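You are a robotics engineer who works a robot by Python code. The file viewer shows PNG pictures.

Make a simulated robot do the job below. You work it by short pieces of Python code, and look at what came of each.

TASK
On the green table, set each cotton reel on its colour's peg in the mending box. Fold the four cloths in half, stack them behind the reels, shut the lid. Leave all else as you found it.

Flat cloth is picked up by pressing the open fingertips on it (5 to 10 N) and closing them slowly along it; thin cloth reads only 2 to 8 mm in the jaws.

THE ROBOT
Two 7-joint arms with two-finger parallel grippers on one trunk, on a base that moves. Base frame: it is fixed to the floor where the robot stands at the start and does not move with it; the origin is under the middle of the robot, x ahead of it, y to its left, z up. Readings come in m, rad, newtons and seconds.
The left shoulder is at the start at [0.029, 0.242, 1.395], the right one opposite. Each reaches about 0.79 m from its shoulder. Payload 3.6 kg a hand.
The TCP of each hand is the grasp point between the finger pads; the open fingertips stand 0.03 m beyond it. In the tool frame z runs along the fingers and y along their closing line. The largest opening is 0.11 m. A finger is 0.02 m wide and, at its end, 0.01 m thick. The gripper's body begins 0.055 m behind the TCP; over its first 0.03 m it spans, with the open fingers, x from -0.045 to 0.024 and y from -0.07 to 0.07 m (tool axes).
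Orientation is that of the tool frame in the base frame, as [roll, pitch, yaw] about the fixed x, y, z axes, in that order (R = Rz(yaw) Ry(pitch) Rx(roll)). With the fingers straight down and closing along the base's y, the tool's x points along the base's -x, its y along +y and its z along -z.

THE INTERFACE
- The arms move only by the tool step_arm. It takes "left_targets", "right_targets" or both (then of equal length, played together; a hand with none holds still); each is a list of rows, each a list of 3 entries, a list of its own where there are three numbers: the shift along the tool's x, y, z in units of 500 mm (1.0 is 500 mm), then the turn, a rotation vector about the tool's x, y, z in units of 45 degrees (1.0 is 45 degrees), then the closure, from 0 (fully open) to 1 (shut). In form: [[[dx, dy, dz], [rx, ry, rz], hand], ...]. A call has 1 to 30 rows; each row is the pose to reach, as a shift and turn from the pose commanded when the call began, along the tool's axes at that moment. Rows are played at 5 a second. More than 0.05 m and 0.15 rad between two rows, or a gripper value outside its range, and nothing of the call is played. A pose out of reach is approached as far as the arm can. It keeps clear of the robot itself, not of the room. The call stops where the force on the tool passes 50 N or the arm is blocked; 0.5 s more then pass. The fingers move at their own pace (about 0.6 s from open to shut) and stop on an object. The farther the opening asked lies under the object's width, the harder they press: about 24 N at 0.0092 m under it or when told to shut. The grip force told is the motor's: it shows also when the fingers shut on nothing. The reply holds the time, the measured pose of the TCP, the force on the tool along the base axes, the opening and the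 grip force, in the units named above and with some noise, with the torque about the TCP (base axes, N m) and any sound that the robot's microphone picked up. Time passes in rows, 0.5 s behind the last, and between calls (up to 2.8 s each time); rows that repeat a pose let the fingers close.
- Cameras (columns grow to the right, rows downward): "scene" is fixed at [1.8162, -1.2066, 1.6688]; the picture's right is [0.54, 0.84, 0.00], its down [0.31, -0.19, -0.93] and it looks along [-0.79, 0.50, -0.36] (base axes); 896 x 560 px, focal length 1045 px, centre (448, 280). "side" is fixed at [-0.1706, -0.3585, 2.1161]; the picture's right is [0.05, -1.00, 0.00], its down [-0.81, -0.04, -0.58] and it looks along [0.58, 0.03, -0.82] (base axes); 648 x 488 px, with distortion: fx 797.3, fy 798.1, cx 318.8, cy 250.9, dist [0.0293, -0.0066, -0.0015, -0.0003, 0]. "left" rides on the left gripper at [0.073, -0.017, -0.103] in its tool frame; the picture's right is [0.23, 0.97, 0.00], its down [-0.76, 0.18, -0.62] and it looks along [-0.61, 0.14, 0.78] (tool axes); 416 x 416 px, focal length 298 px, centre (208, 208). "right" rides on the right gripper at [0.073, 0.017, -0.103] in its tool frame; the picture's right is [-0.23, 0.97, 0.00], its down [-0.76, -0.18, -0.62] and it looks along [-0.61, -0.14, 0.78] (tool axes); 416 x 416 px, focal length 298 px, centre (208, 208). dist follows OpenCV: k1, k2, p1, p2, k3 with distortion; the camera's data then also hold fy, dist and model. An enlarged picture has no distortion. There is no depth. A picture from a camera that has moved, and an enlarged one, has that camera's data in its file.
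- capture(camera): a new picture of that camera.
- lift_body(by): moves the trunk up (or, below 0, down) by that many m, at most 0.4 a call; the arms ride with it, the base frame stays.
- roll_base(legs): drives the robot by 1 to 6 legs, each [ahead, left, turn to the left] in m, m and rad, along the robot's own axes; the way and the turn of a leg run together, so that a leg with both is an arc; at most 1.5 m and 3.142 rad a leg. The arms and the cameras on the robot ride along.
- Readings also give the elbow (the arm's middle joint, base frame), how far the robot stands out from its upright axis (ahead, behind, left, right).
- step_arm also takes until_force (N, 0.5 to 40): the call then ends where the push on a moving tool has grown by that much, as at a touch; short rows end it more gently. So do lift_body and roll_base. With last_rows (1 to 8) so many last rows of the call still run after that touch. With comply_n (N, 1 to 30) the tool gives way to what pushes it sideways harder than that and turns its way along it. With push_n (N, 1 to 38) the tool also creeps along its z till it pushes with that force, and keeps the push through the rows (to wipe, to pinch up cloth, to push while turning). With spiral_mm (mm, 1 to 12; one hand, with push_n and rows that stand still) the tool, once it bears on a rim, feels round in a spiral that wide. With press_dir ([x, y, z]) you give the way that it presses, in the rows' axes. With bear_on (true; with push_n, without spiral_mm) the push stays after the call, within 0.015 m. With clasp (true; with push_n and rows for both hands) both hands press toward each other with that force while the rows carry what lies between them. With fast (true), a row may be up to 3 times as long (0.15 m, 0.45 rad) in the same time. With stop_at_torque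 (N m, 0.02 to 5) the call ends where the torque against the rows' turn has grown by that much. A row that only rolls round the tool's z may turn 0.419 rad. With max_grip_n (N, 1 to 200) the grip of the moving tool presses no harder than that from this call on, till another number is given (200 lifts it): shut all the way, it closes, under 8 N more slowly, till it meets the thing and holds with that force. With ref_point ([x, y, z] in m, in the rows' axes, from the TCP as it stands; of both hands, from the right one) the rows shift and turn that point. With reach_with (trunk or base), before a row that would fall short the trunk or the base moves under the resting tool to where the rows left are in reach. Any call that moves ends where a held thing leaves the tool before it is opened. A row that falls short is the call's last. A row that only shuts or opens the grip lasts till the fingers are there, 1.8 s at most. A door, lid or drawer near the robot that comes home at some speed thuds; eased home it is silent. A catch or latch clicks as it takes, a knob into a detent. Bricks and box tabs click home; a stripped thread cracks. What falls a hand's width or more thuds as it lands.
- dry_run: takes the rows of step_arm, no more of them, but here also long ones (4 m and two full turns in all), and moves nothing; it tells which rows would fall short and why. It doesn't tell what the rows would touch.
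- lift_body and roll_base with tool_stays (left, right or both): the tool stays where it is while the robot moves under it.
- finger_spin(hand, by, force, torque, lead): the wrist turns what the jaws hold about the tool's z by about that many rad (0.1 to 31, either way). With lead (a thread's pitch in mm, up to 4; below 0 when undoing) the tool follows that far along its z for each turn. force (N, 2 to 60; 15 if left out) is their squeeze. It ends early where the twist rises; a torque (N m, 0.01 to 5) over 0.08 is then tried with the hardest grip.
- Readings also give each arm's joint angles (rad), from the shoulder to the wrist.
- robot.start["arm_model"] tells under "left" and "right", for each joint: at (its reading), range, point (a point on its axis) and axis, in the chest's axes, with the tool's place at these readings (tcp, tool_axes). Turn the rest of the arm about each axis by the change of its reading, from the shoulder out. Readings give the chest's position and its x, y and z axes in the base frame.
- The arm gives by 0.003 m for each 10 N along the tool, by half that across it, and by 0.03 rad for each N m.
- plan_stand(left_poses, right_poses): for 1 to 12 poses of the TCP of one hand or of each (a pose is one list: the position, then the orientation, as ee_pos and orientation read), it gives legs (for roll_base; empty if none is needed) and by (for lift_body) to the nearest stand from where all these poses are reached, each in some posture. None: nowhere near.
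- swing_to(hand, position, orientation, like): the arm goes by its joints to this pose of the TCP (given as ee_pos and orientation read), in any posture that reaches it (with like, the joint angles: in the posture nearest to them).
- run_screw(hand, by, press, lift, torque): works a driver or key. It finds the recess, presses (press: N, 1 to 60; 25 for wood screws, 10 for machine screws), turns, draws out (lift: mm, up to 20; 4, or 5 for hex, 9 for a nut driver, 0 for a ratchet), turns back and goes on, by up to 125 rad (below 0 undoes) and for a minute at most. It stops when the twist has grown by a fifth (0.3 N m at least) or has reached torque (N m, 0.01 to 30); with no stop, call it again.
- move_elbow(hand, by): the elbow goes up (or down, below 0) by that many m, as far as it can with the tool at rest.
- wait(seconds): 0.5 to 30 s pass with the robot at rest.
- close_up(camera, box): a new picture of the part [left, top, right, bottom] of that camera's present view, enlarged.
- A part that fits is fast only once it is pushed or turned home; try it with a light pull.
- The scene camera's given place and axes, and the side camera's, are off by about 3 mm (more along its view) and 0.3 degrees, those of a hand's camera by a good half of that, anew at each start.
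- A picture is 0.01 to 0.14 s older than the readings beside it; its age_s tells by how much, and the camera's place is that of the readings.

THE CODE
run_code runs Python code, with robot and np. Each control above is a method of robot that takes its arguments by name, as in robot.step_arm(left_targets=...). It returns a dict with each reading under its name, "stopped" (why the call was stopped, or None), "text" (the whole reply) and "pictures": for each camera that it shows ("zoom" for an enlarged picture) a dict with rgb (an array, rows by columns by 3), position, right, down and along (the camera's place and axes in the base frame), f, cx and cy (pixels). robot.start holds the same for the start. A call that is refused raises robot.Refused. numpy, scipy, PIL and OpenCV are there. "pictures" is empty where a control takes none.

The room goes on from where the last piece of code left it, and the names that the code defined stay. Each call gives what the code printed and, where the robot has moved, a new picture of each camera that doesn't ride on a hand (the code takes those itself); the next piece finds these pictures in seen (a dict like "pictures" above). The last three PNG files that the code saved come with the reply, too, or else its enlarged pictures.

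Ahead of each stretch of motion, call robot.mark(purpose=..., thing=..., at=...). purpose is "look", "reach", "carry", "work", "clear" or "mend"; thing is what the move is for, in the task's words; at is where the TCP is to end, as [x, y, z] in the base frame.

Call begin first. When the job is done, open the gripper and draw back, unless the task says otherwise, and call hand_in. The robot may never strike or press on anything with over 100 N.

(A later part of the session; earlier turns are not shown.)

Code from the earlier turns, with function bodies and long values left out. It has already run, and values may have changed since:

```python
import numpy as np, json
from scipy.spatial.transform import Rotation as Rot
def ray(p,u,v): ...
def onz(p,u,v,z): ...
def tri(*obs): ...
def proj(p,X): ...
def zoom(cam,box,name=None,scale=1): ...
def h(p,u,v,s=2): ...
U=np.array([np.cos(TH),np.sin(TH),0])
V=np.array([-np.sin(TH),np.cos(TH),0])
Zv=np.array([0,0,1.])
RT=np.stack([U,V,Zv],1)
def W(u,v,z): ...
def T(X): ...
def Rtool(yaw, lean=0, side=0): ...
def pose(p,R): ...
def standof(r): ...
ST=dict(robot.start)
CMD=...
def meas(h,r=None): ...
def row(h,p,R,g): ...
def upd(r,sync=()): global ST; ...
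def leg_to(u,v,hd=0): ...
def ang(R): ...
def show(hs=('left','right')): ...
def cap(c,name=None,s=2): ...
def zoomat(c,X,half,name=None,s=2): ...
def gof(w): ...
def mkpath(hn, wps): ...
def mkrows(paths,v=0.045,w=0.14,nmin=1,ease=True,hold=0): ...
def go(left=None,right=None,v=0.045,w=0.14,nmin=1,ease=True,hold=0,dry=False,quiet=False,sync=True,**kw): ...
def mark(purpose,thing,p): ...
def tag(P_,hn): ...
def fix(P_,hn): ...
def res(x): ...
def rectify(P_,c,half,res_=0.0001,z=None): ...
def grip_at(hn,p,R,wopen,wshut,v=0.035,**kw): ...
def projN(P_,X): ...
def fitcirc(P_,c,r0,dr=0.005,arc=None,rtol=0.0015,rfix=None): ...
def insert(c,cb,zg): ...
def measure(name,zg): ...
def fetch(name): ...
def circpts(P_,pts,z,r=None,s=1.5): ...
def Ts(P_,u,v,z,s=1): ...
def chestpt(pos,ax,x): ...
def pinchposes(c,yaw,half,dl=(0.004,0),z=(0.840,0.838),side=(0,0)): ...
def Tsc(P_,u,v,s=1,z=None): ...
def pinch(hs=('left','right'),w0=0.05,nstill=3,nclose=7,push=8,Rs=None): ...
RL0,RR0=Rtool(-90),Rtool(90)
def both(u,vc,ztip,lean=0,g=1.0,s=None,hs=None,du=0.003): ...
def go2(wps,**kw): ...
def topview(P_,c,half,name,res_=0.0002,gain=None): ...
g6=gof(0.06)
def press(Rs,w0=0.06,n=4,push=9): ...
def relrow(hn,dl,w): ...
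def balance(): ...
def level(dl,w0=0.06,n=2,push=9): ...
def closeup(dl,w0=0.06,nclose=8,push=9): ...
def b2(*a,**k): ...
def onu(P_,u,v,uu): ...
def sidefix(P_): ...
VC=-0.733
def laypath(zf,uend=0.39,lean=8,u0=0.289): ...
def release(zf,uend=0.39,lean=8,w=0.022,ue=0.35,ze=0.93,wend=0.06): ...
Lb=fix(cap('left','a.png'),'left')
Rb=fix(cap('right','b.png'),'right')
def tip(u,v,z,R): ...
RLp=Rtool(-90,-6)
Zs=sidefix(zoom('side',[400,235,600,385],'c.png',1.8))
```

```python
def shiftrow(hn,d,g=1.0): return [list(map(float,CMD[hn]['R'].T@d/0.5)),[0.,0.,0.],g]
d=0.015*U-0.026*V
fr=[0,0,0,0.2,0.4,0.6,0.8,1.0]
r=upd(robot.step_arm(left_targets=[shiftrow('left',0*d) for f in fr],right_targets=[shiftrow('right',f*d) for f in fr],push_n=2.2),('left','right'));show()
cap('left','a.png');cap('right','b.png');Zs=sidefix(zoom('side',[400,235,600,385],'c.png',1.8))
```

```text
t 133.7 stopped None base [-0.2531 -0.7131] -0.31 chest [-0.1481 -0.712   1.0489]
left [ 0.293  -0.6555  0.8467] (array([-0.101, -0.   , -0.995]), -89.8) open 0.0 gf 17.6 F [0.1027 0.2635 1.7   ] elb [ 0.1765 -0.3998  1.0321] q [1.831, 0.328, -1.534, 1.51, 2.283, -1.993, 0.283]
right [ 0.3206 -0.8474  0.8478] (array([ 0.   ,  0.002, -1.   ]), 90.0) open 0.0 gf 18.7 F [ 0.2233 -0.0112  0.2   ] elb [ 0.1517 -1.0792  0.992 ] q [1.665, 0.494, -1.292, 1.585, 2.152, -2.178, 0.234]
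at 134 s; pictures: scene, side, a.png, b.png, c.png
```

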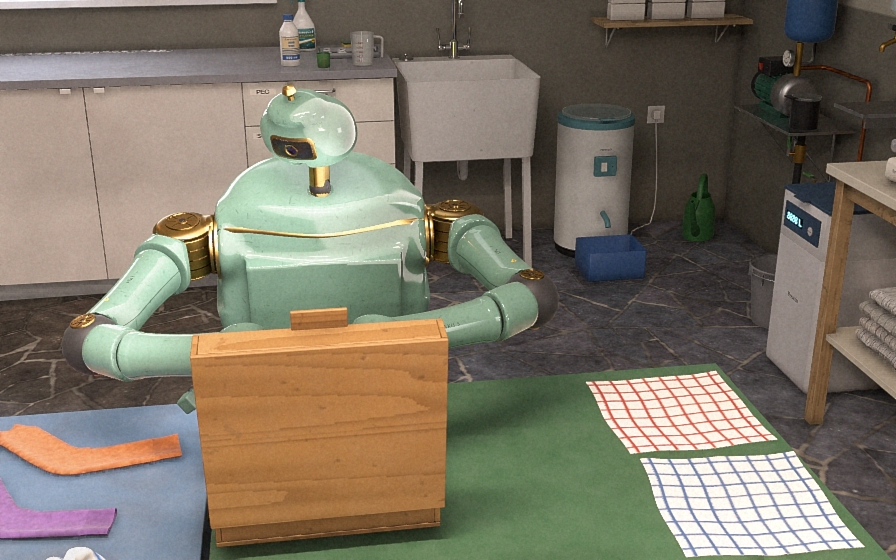

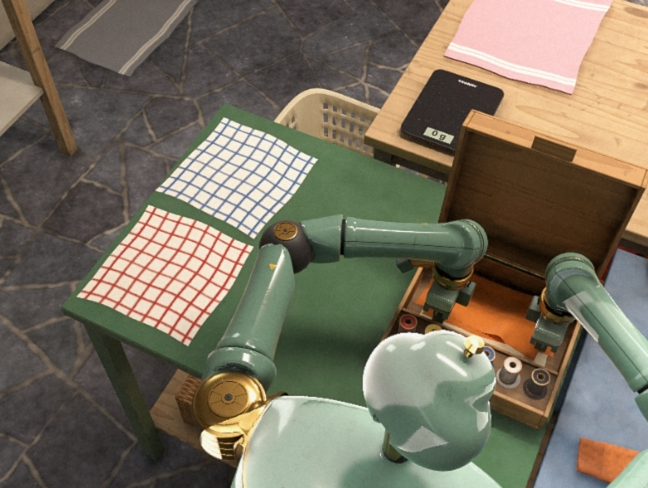

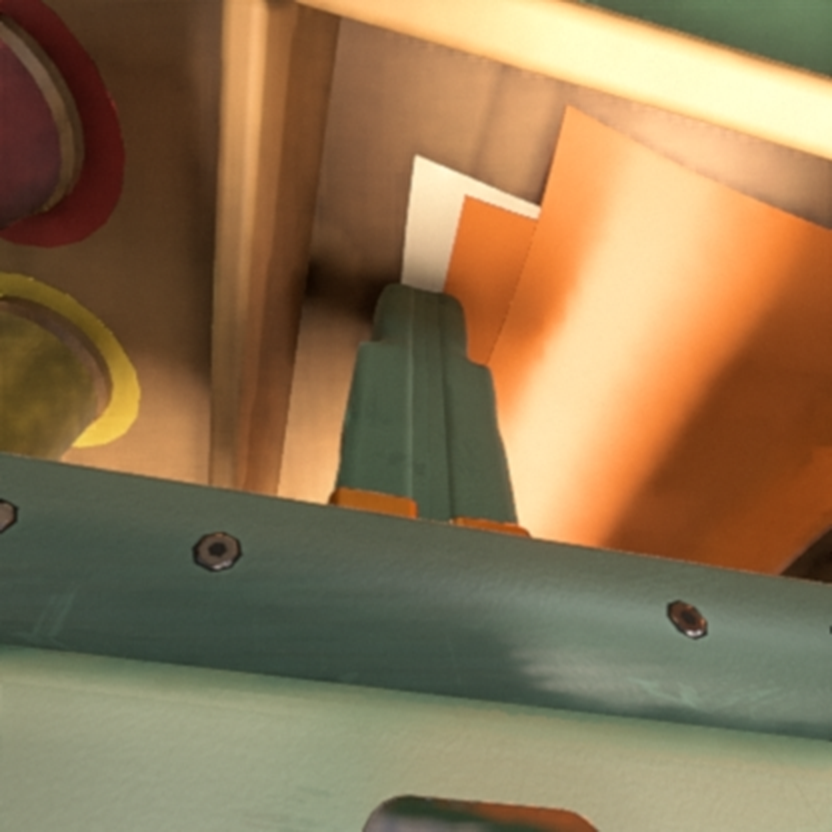

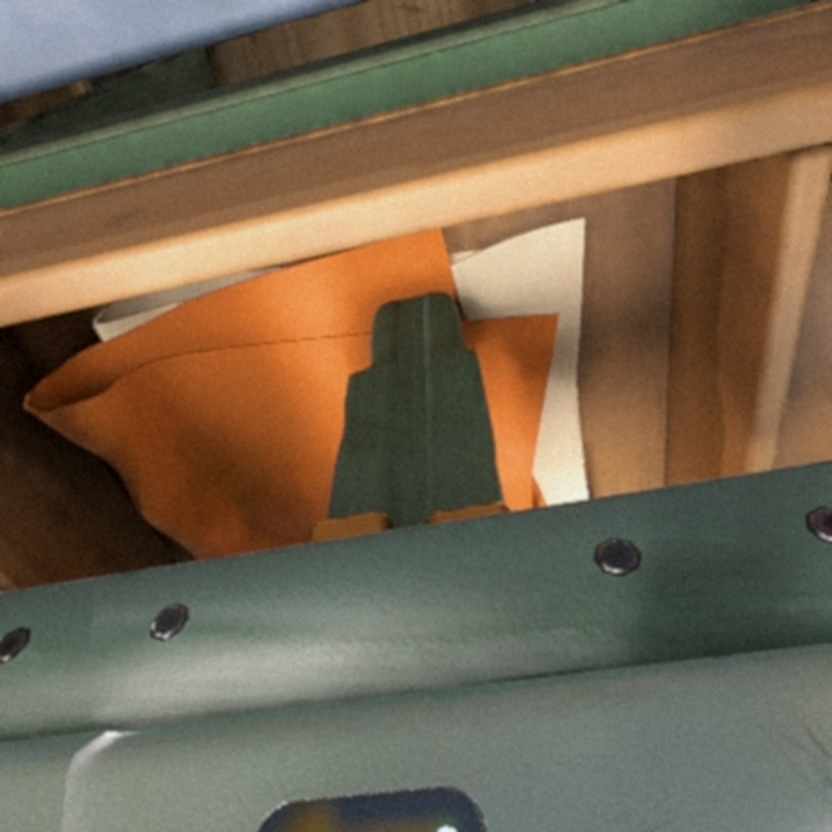

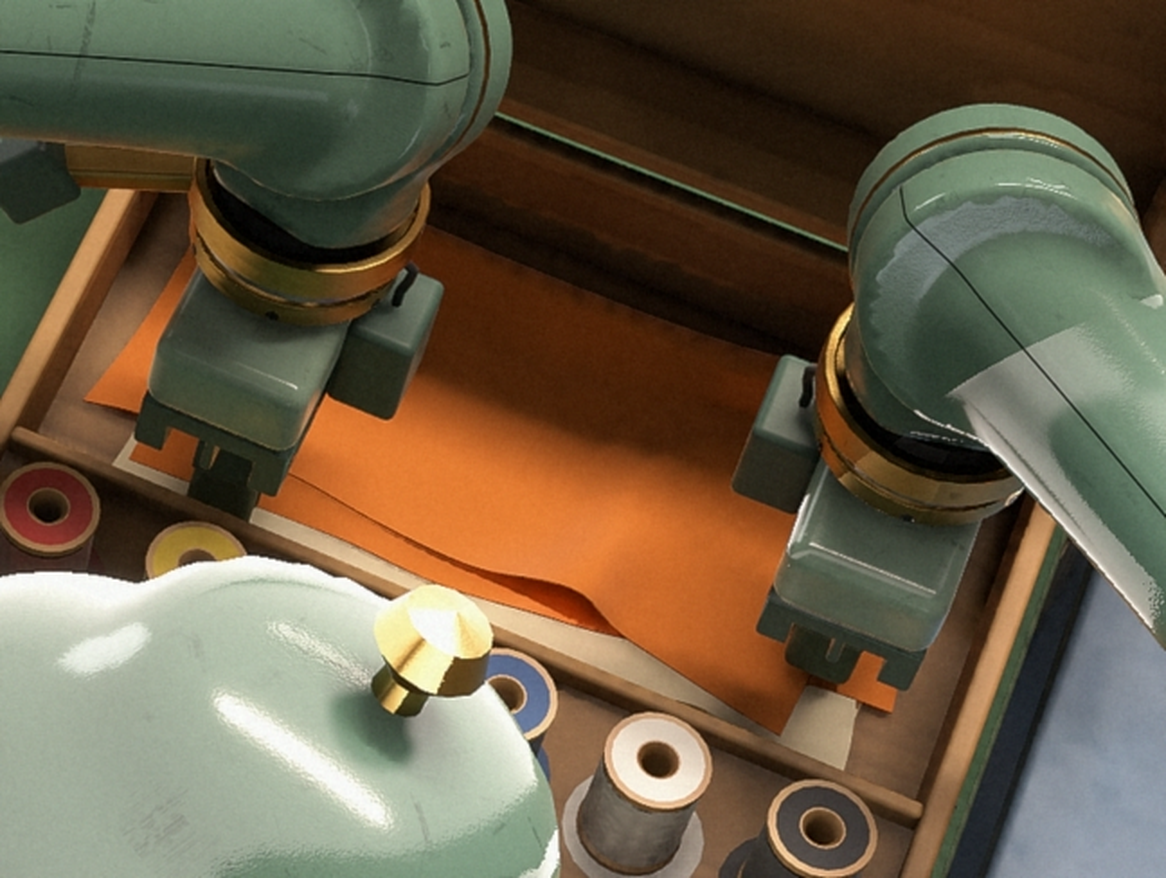

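```python
go(right=[(W(0.314,-0.836,0.855),RR0,1.0),(W(0.304,-0.823,0.849),RR0,1.0)],v=0.014,ease=False)
fr=[0,0,0,0,0.2,0.4,0.6,0.8,1.0]
r=upd(robot.step_arm(left_targets=[shiftrow('left',0*d) for f in fr],right_targets=[shiftrow('right',f*d) for f in fr],push_n=4),('left','right'));show()
cap('left','a.png');cap('right','b.png');Zs=sidefix(zoom('side',[400,235,600,385],'c.png',1.8))
```

```text
3 rows ["right joints allow a turn about the tool's z of: [3.491, -3.665]"]
t 134.7 stopped None base [-0.2531 -0.7131] -0.31 chest [-0.148  -0.7119  1.0489]
right [ 0.3034 -0.8223  0.8486] (array([ 0.,  0., -1.]), 90.0) open 0.0 gf 18.9 F [ 0.1831  0.0804 -0.1   ] elb [ 0.1565 -1.0683  0.9949] q [1.684, 0.459, -1.326, 1.635, 2.164, -2.162, 0.319]
t 136.9 stopped None base [-0.2531 -0.7131] -0.31 chest [-0.1487 -0.7118  1.0489]
left [ 0.2928 -0.6555  0.8463] (array([-0.099, -0.002, -0.995]), -89.8) open 0.0 gf 17.3 F [-0.3149 -0.029   6.4   ] elb [ 0.1764 -0.3998  1.0309] q [1.829, 0.328, -1.534, 1.51, 2.278, -1.991, 0.281]
right [ 0.3179 -0.8479  0.846 ] (array([ 0.003,  0.003, -1.   ]), 90.0) open 0.0 gf 19.0 F [-0.6721  1.78    3.8   ] elb [ 0.15   -1.0808  0.9919] q [1.665, 0.503, -1.3, 1.597, 2.147, -2.162, 0.23]
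at 137 s; pictures: scene, side, a.png, b.png, c.png
```

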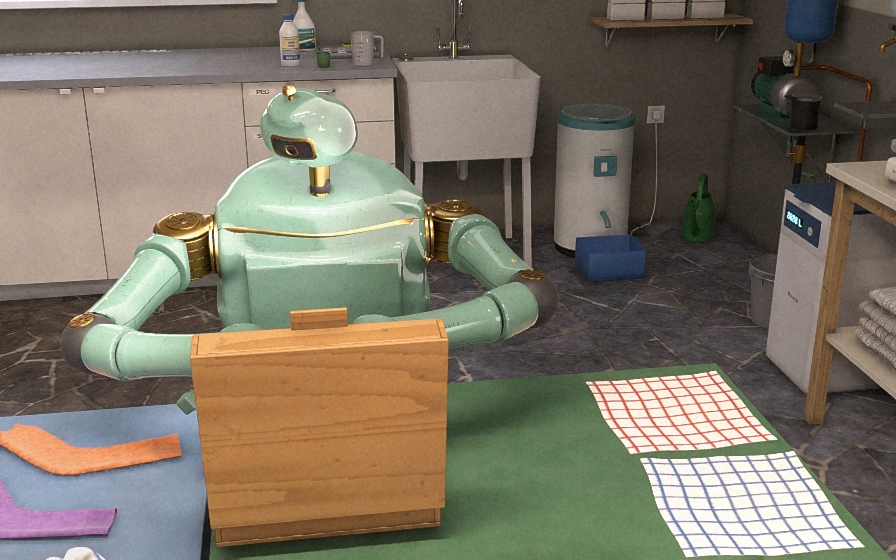

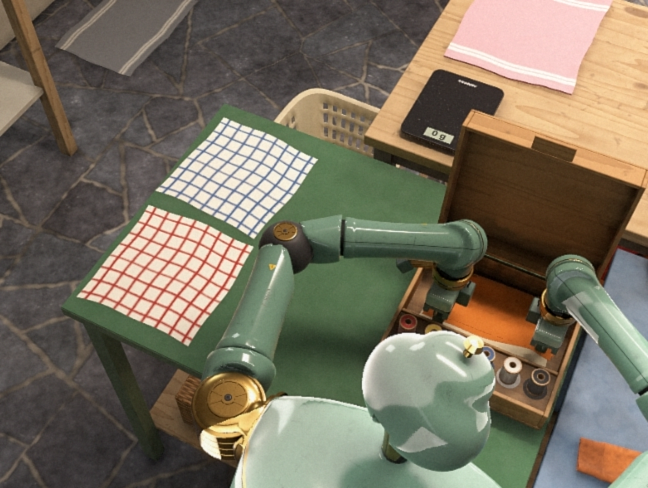

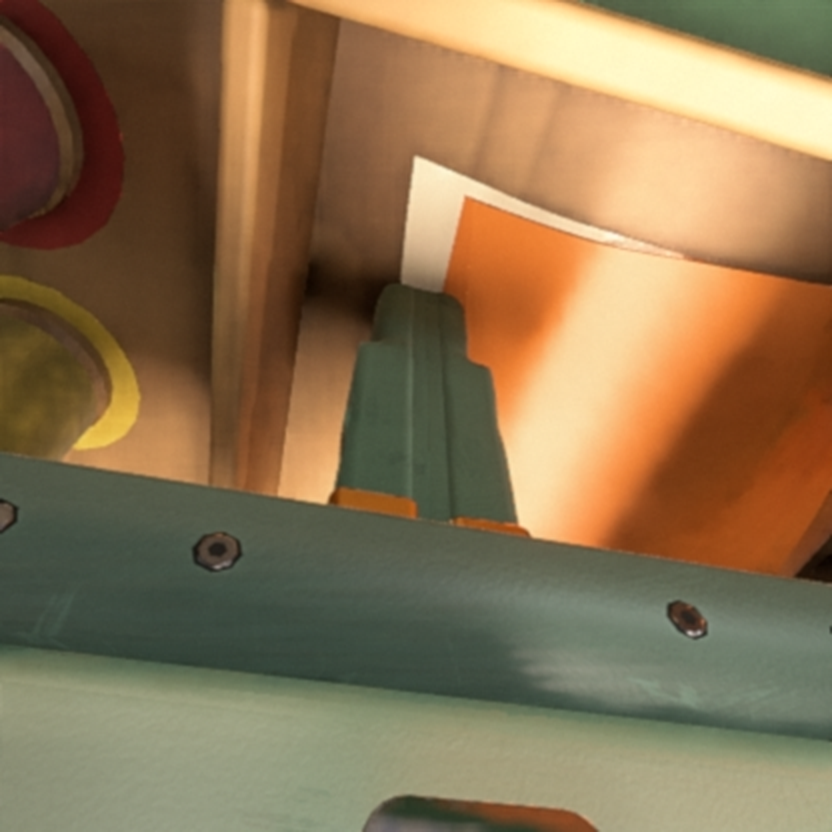

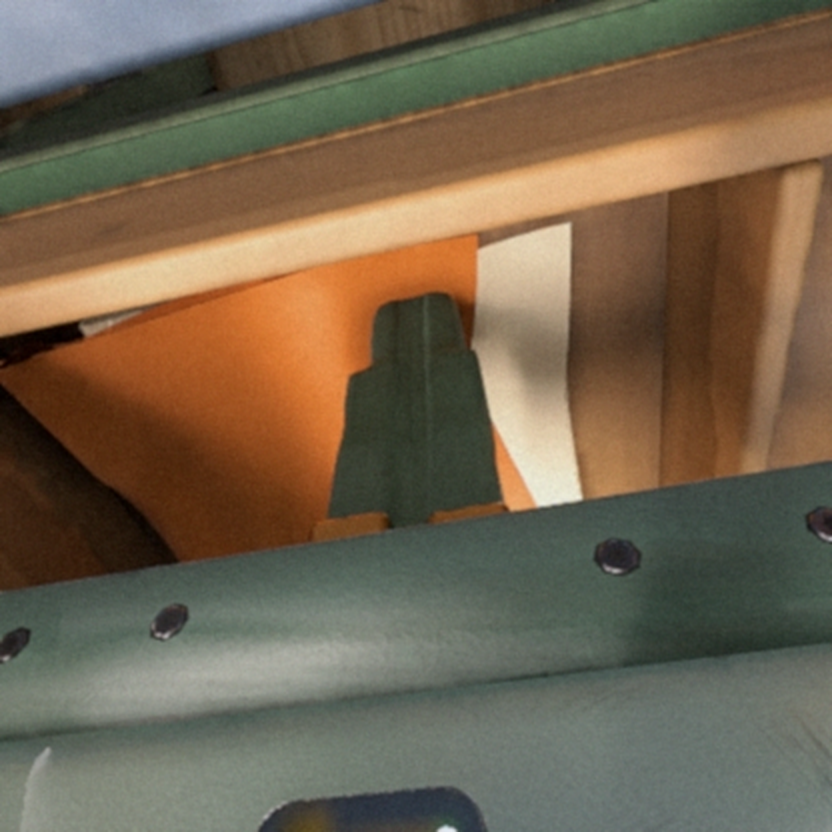

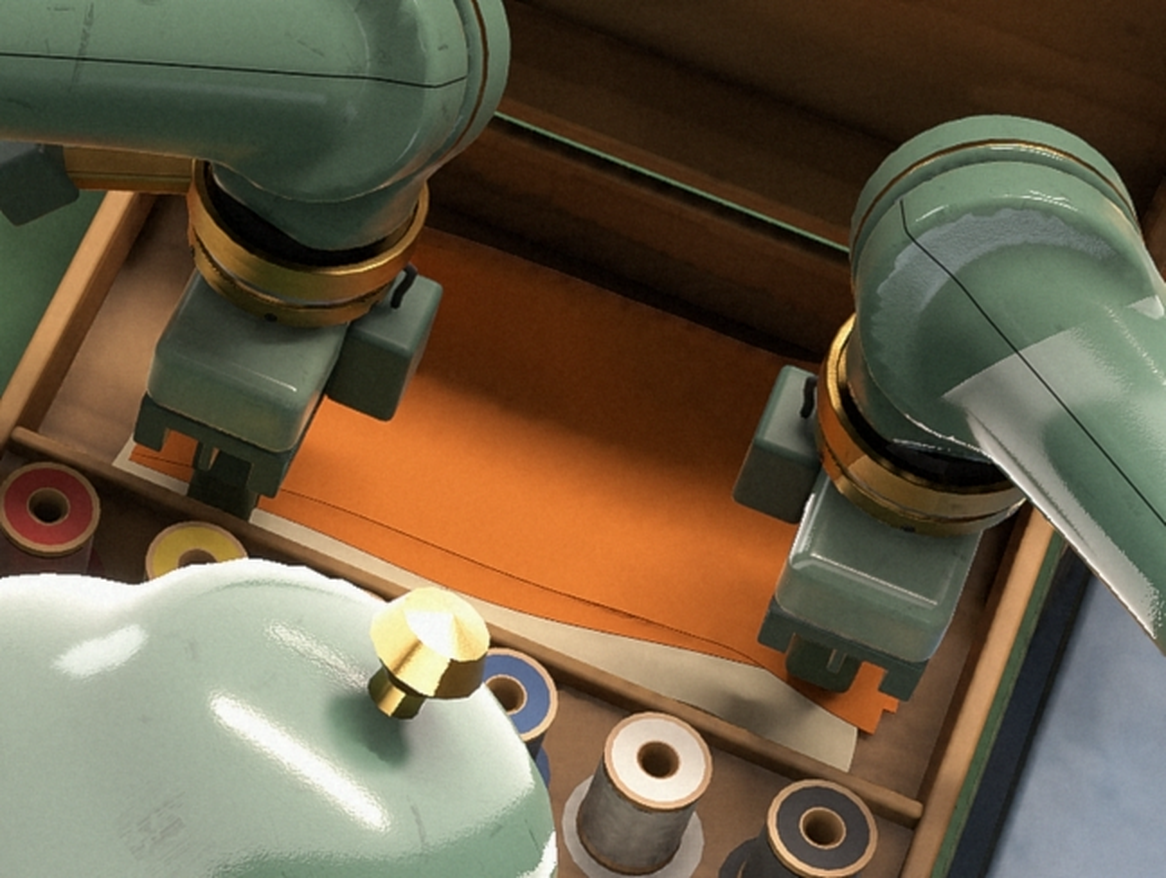

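```python
HS=0.08;VC=-0.7405
mark('clear','orange cloth',W(0.31,-0.82,0.95))
e=b2(0.31,VC,0.92,0,gof(0.06))
go(left=[(CMD['left']['p']+0.04*Zv,None,1.0),e[0]],right=[(CMD['right']['p']+0.04*Zv,None,1.0),e[1]],v=0.028)
Lb=fix(cap('left','a.png'),'left');Rb=fix(cap('right','b.png'),'right');Zs=sidefix(zoom('side',[400,235,600,385]))
topview(Zs,W(0.345,-0.74,0.821),0.16,'c.png',res_=0.0003)
robot_xyh=ST['robot x, y, heading']
for u in(0.16,0.3,0.42,0.44):
  for vc in(-0.134,):
    r=robot.plan_stand(left_poses=[pose(W(u,vc+0.08,0.835),Rtool(-90))],right_poses=[pose(W(u,vc-0.08,0.835),Rtool(90))]);print(u,standof(r))
```

```text
5 rows ["left joints allow a turn about the tool's z of: [3.84, -3.316]", "right joints allow a turn about the tool's z of: [3.316, -3.84]"]
t 138.5 stopped None base [-0.2531 -0.7131] -0.31 chest [-0.1479 -0.712   1.0486]
left [ 0.3114 -0.6612  0.9493] (array([-0.007, -0.   , -1.   ]), -89.8) open 0.0603 gf 0.2 F [-0.2233  0.0112  0.    ] elb [ 0.1741 -0.4095  1.099 ] q [2.053, 0.293, -1.517, 1.443, 2.45, -2.098, 0.319]
right [ 0.31   -0.8212  0.9476] (array([-0.002, -0.003, -1.   ]), 90.2) open 0.06 gf 0.1 F [0.3149 0.029  0.    ] elb [ 0.1621 -1.0606  1.0718] q [1.95, 0.433, -1.377, 1.548, 2.452, -2.262, 0.367]
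0.16 (array([-0.251, -0.338]), np.float64(-0.3), 0.0)
0.3 (array([-0.25 , -0.113]), np.float64(-0.3), 0.0)
0.42 (array([0.127, 0.26 ]), np.float64(-30.3), 0.0)
0.44 (array([0.127, 0.26 ]), np.float64(-30.3), 0.0)
at 139 s; pictures: scene, side, a.png, b.png, c.png
```

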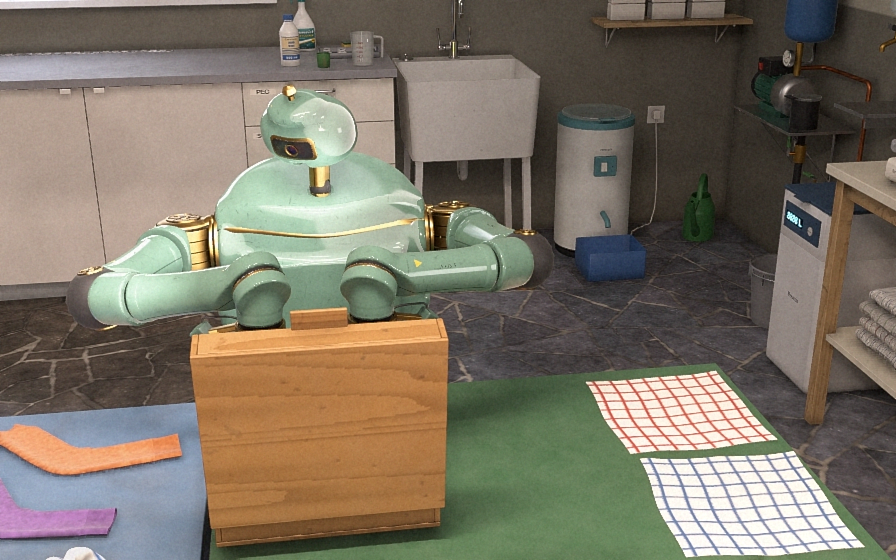

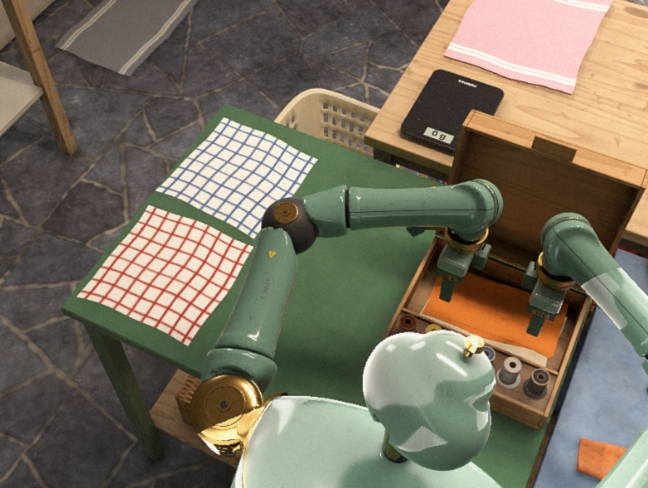

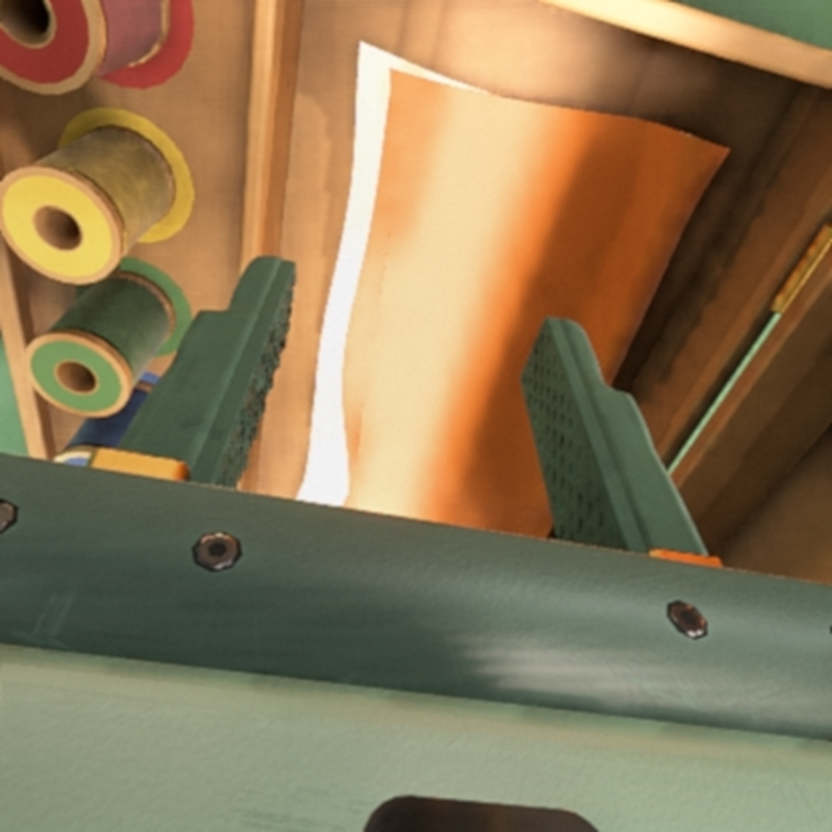

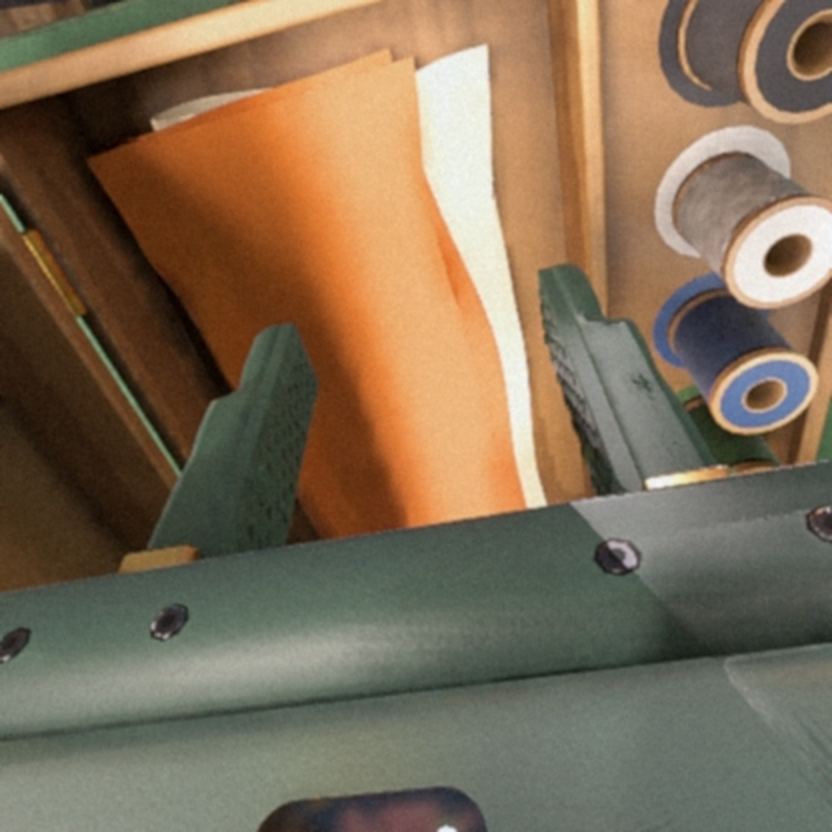

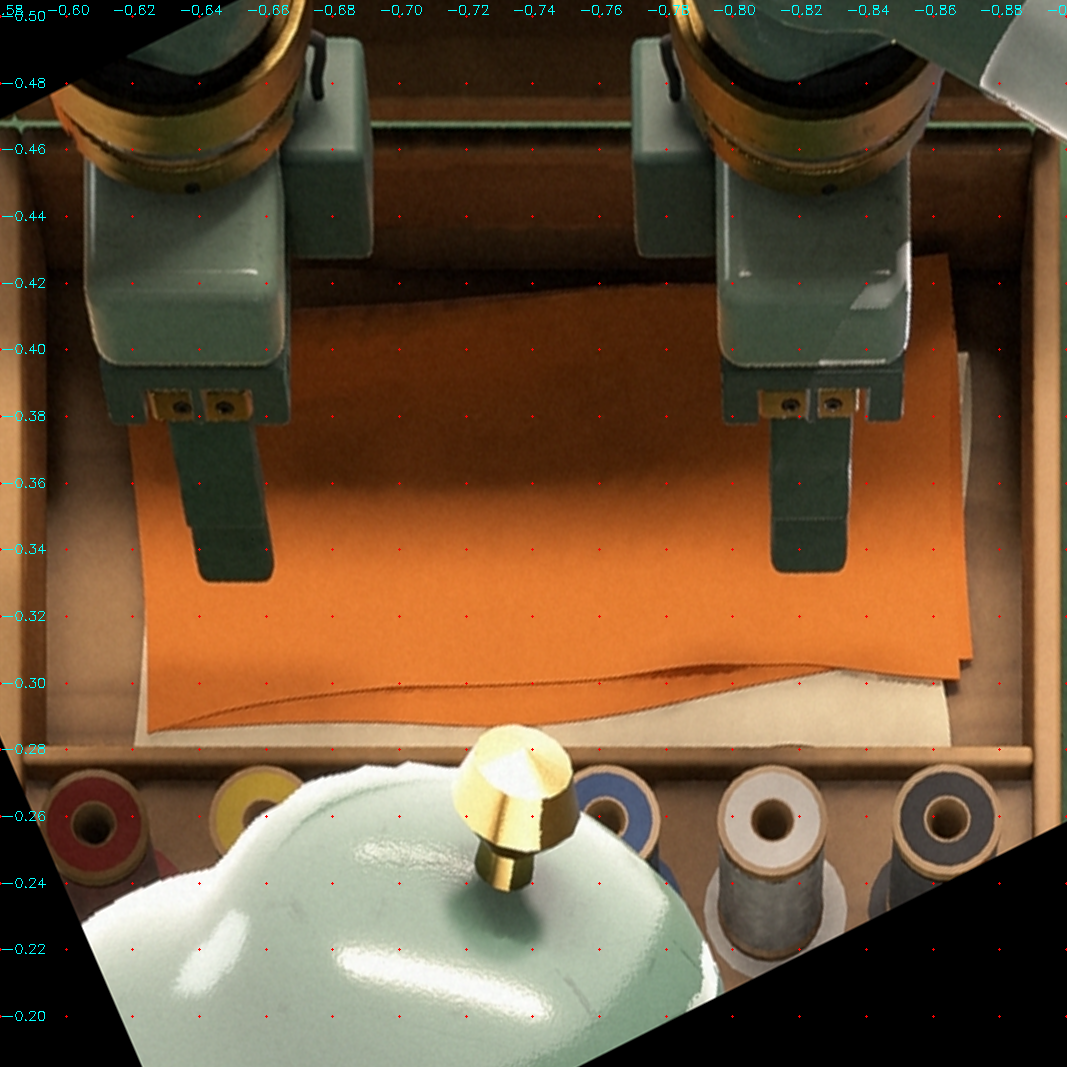

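```python
Zo=sidefix(zoom('side',[60,100,330,360]))
topview(Zo,W(0.30,-0.135,0.803),0.30,'c.png',res_=0.0005)
mark('reach','red checked cloth',W(0.148,-0.214,0.836))
r=upd(robot.roll_base(legs=[leg_to(-0.262,-0.135)]),('left','right'));print(r['text'].split('chest axes')[1]);show()
Lb=fix(cap('left','a.png'),'left');Rb=fix(cap('right','b.png'),'right')
```

```text
: [[0.8724, -0.3873, -0.2983], [0.4054, 0.9141, -0.0013], [0.2731, -0.1198, 0.9545]]
t 141.6 stopped None base [-0.2653 -0.1509] -0.36 chest [-0.1553 -0.1495  1.0485]
left [ 0.3038 -0.0975  0.9485] (array([-0.007, -0.003, -1.   ]), -89.7) open 0.0603 gf 0.1 F [-0.172   0.1429  0.    ] elb [0.1657 0.1525 1.099 ] q [2.051, 0.297, -1.517, 1.445, 2.449, -2.096, 0.319]
right [ 0.3037 -0.2575  0.9478] (array([-0.002, -0.003, -1.   ]), 90.3) open 0.06 gf 0.1 F [0.3372 0.4757 0.4   ] elb [ 0.1556 -0.4984  1.072 ] q [1.95, 0.431, -1.377, 1.545, 2.452, -2.262, 0.363]
at 142 s; pictures: scene, side, c.png, a.png, b.png
```

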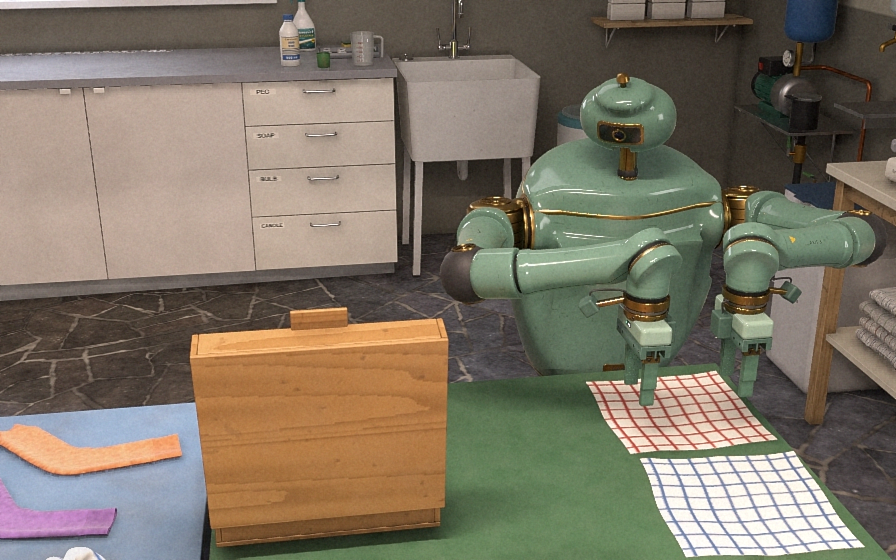

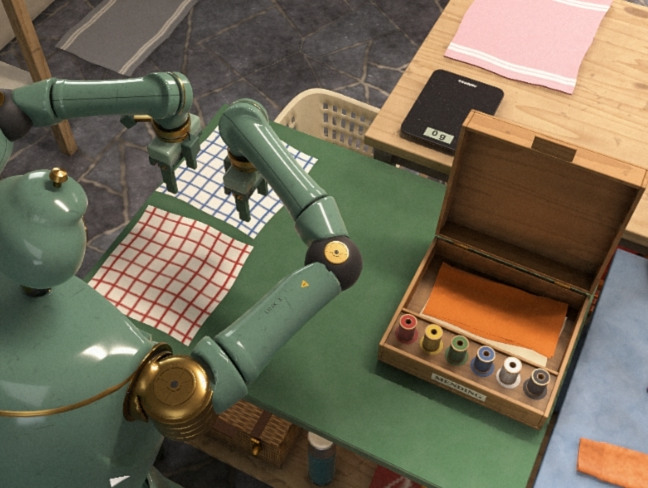

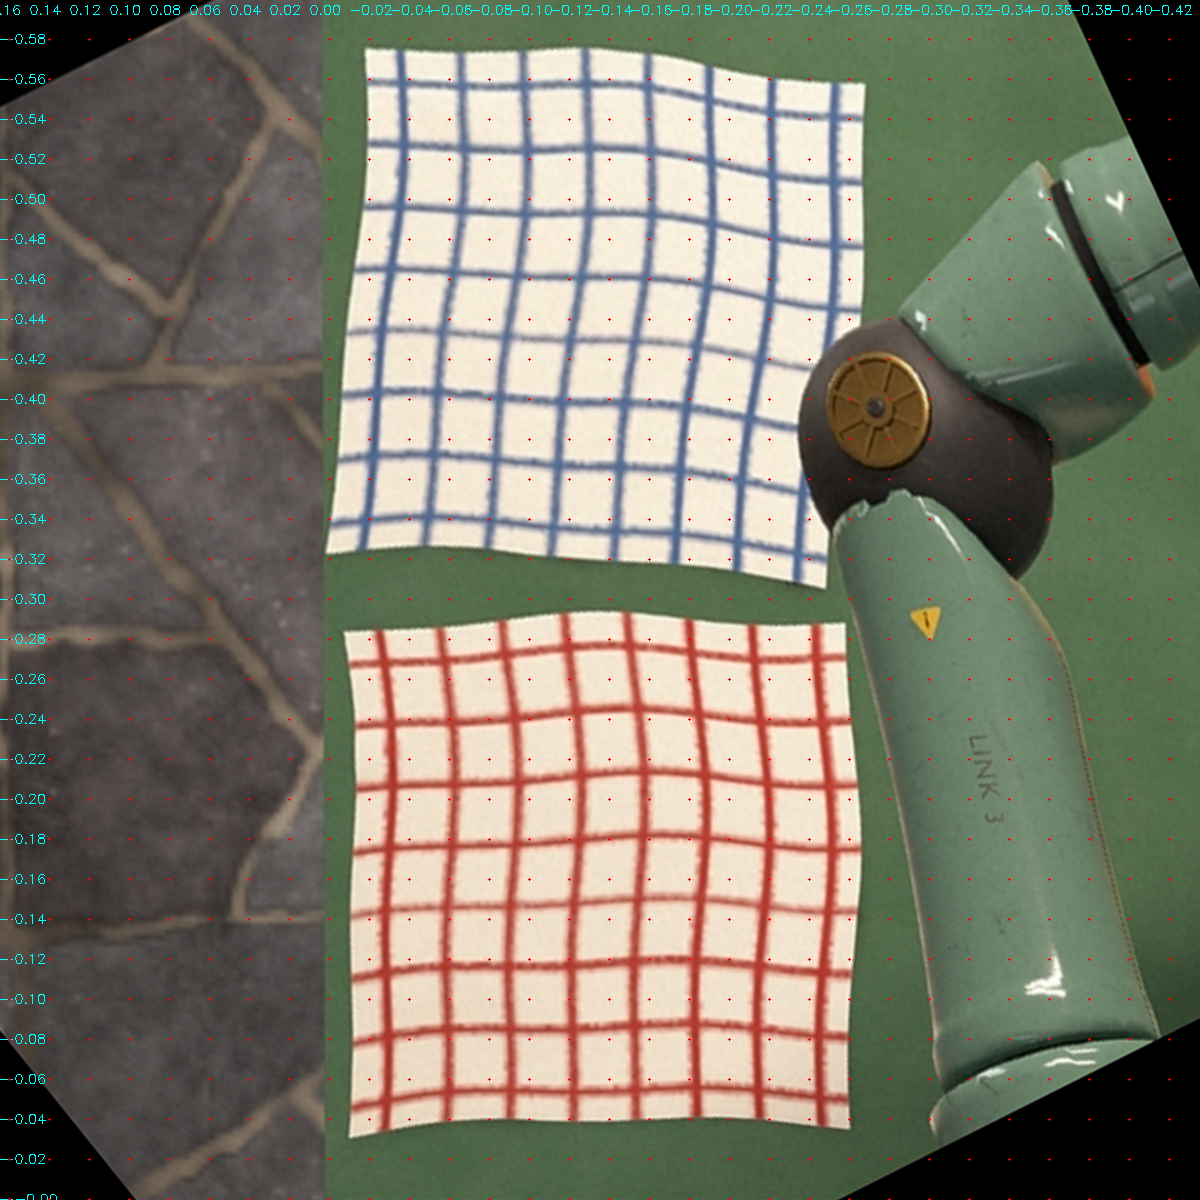

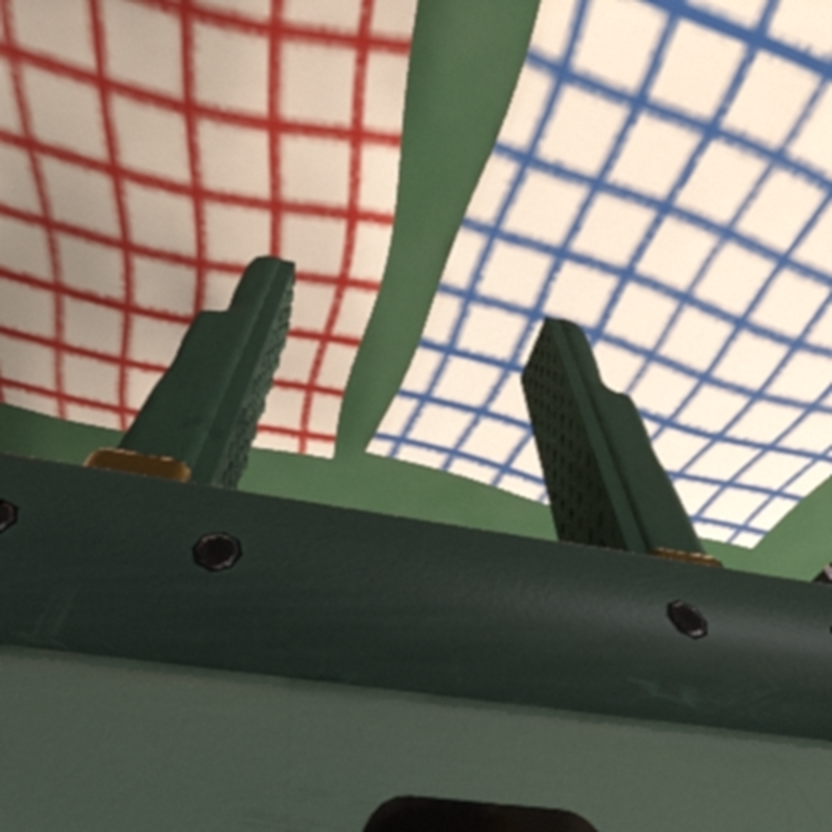

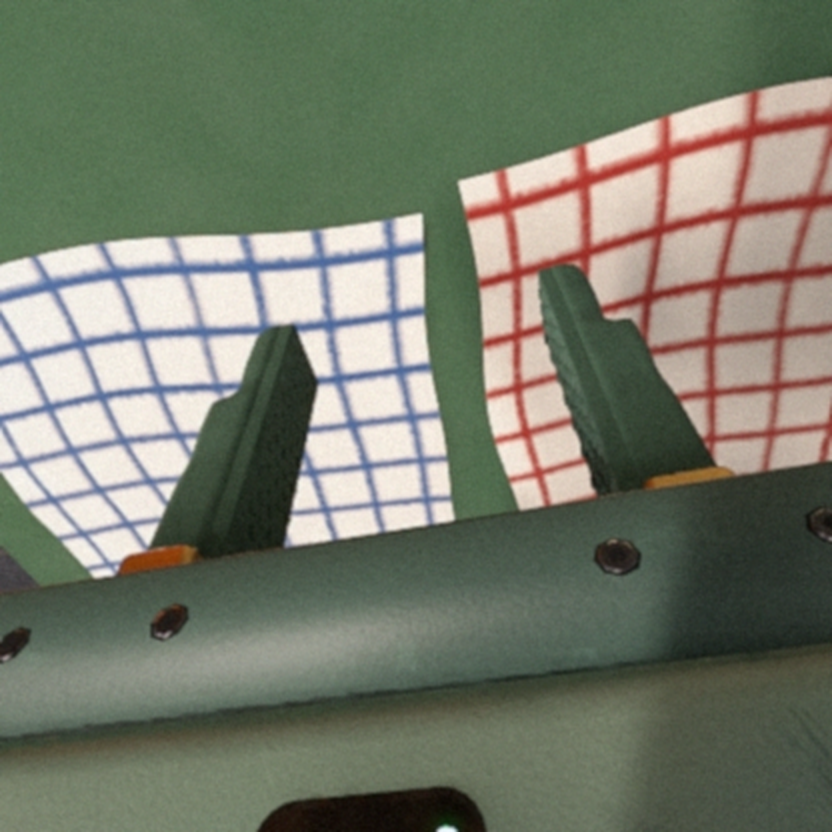

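```python
topview(Lb,W(0.28,-0.13,0.804),0.2,'a.png',res_=0.0004)
topview(Rb,W(0.28,-0.16,0.803),0.2,'b.png',res_=0.0004)
```

```text
at 142 s; pictures: a.png, b.png
```

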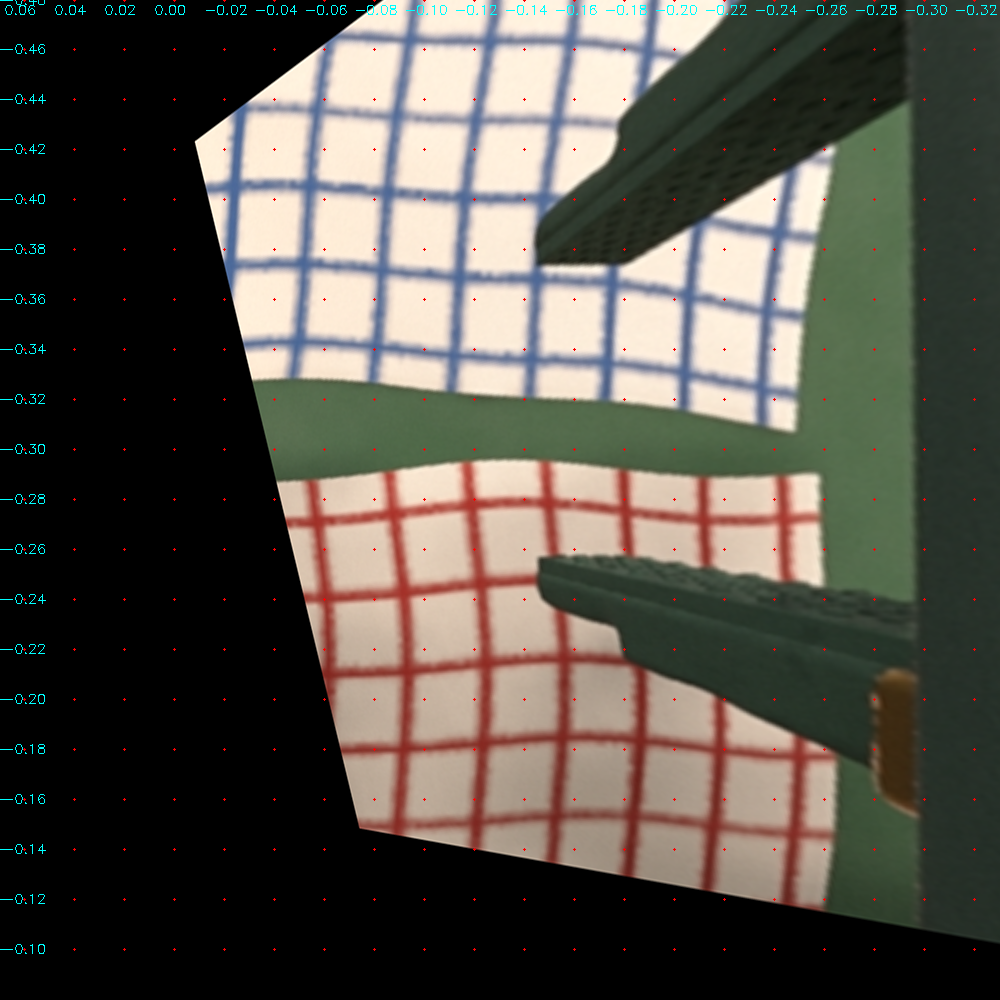

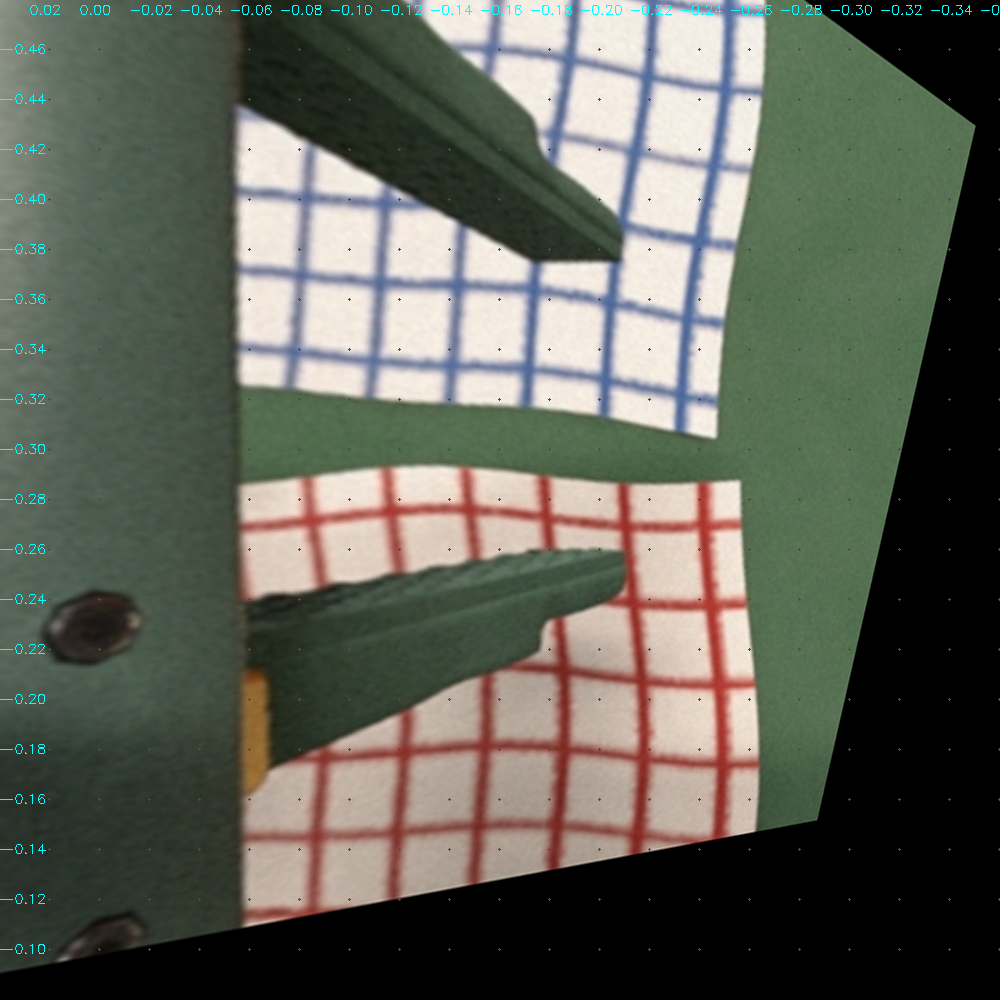

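```python
def Rpin(y0,yaw,lam): return RT@Rot.from_euler('z',yaw,degrees=True).as_matrix()@RT.T@Rtool(y0,np.degrees(lam))
Rl_,Rr_=Rpin(-90,0,0.007),Rpin(90,0,-0.013)
pl,pr=W(0.153,-0.054,0.838),W(0.150,-0.220,0.837)
go([(W(0.175,-0.06,0.90),Rl_,g6),(pl+0.022*Zv,Rl_,g6),(pl,Rl_,g6)],[(W(0.172,-0.225,0.90),Rr_,g6),(pr+0.022*Zv,Rr_,g6),(pr,Rr_,g6)],v=0.03)
TQ0={hn:np.array(ST[hn+'_ft_torque']) for hn in('left','right')};F0={hn:np.array(ST[hn+'_wrist_force']) for hn in('left','right')}
mark('work','red checked cloth',W(0.150,-0.220,0.833))
bal=press({'left':Rl_,'right':Rr_})
Lb=fix(cap('left'),'left');Rb=fix(cap('right'),'right')
topview(Lb,W(0.155,-0.07,0.804),0.1,'a.png',res_=0.00025)
topview(Rb,W(0.155,-0.20,0.803),0.1,'b.png',res_=0.00025)
```

```text
9 rows ["left joints allow a turn about the tool's z of: [4.189, -3.142]", "right joints allow a turn about the tool's z of: [3.316, -4.189]"]
t 144.6 stopped None base [-0.2665 -0.1528] -0.02 chest [-0.1559 -0.1514  1.0491]
left [ 0.1527 -0.0551  0.8383] (array([ 0.002, -0.002, -1.   ]), -89.7) open 0.0603 gf 0.0 F [-0.1318  0.0514  0.1   ] elb [0.1415 0.2347 1.0409] q [1.868, 0.574, -1.618, 2.208, 2.124, -1.855, 0.66]
right [ 0.1496 -0.2214  0.8373] (array([-0.011,  0.001, -1.   ]), 90.1) open 0.06 gf 0.2 F [-0.201   0.4578  0.1   ] elb [ 0.1501 -0.5107  1.0119] q [1.758, 0.475, -1.51, 2.152, 2.161, -1.997, 0.757]
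t 145.6 stopped None base [-0.2665 -0.1528] -0.02 chest [-0.1574 -0.1514  1.0497]
left [ 0.1527 -0.0544  0.8331] (array([ 0.009,  0.003, -1.   ]), -90.3) open 0.06 gf 0.2 F [-0.2835  2.3874 13.3   ] elb [0.142  0.2339 1.0369] q [1.854, 0.572, -1.627, 2.204, 2.101, -1.855, 0.651]
right [ 0.1495 -0.2211  0.8333] (array([-0.007,  0.002, -1.   ]), 90.1) open 0.0597 gf 0.0 F [ 0.1161 -1.2596  9.6   ] elb [ 0.15   -0.5109  1.0089] q [1.745, 0.473, -1.515, 2.149, 2.142, -1.993, 0.752]
left dF [-0.1518  2.336  13.2   ] dT [-0.0266  0.1849 -0.02  ] load centre along u -0.0137
right dF [ 0.317  -1.7174  9.5   ] dT [ 0.0286  0.0344 -0.01  ] load centre along u -0.0046
at 146 s; pictures: scene, side, a.png, b.png
```

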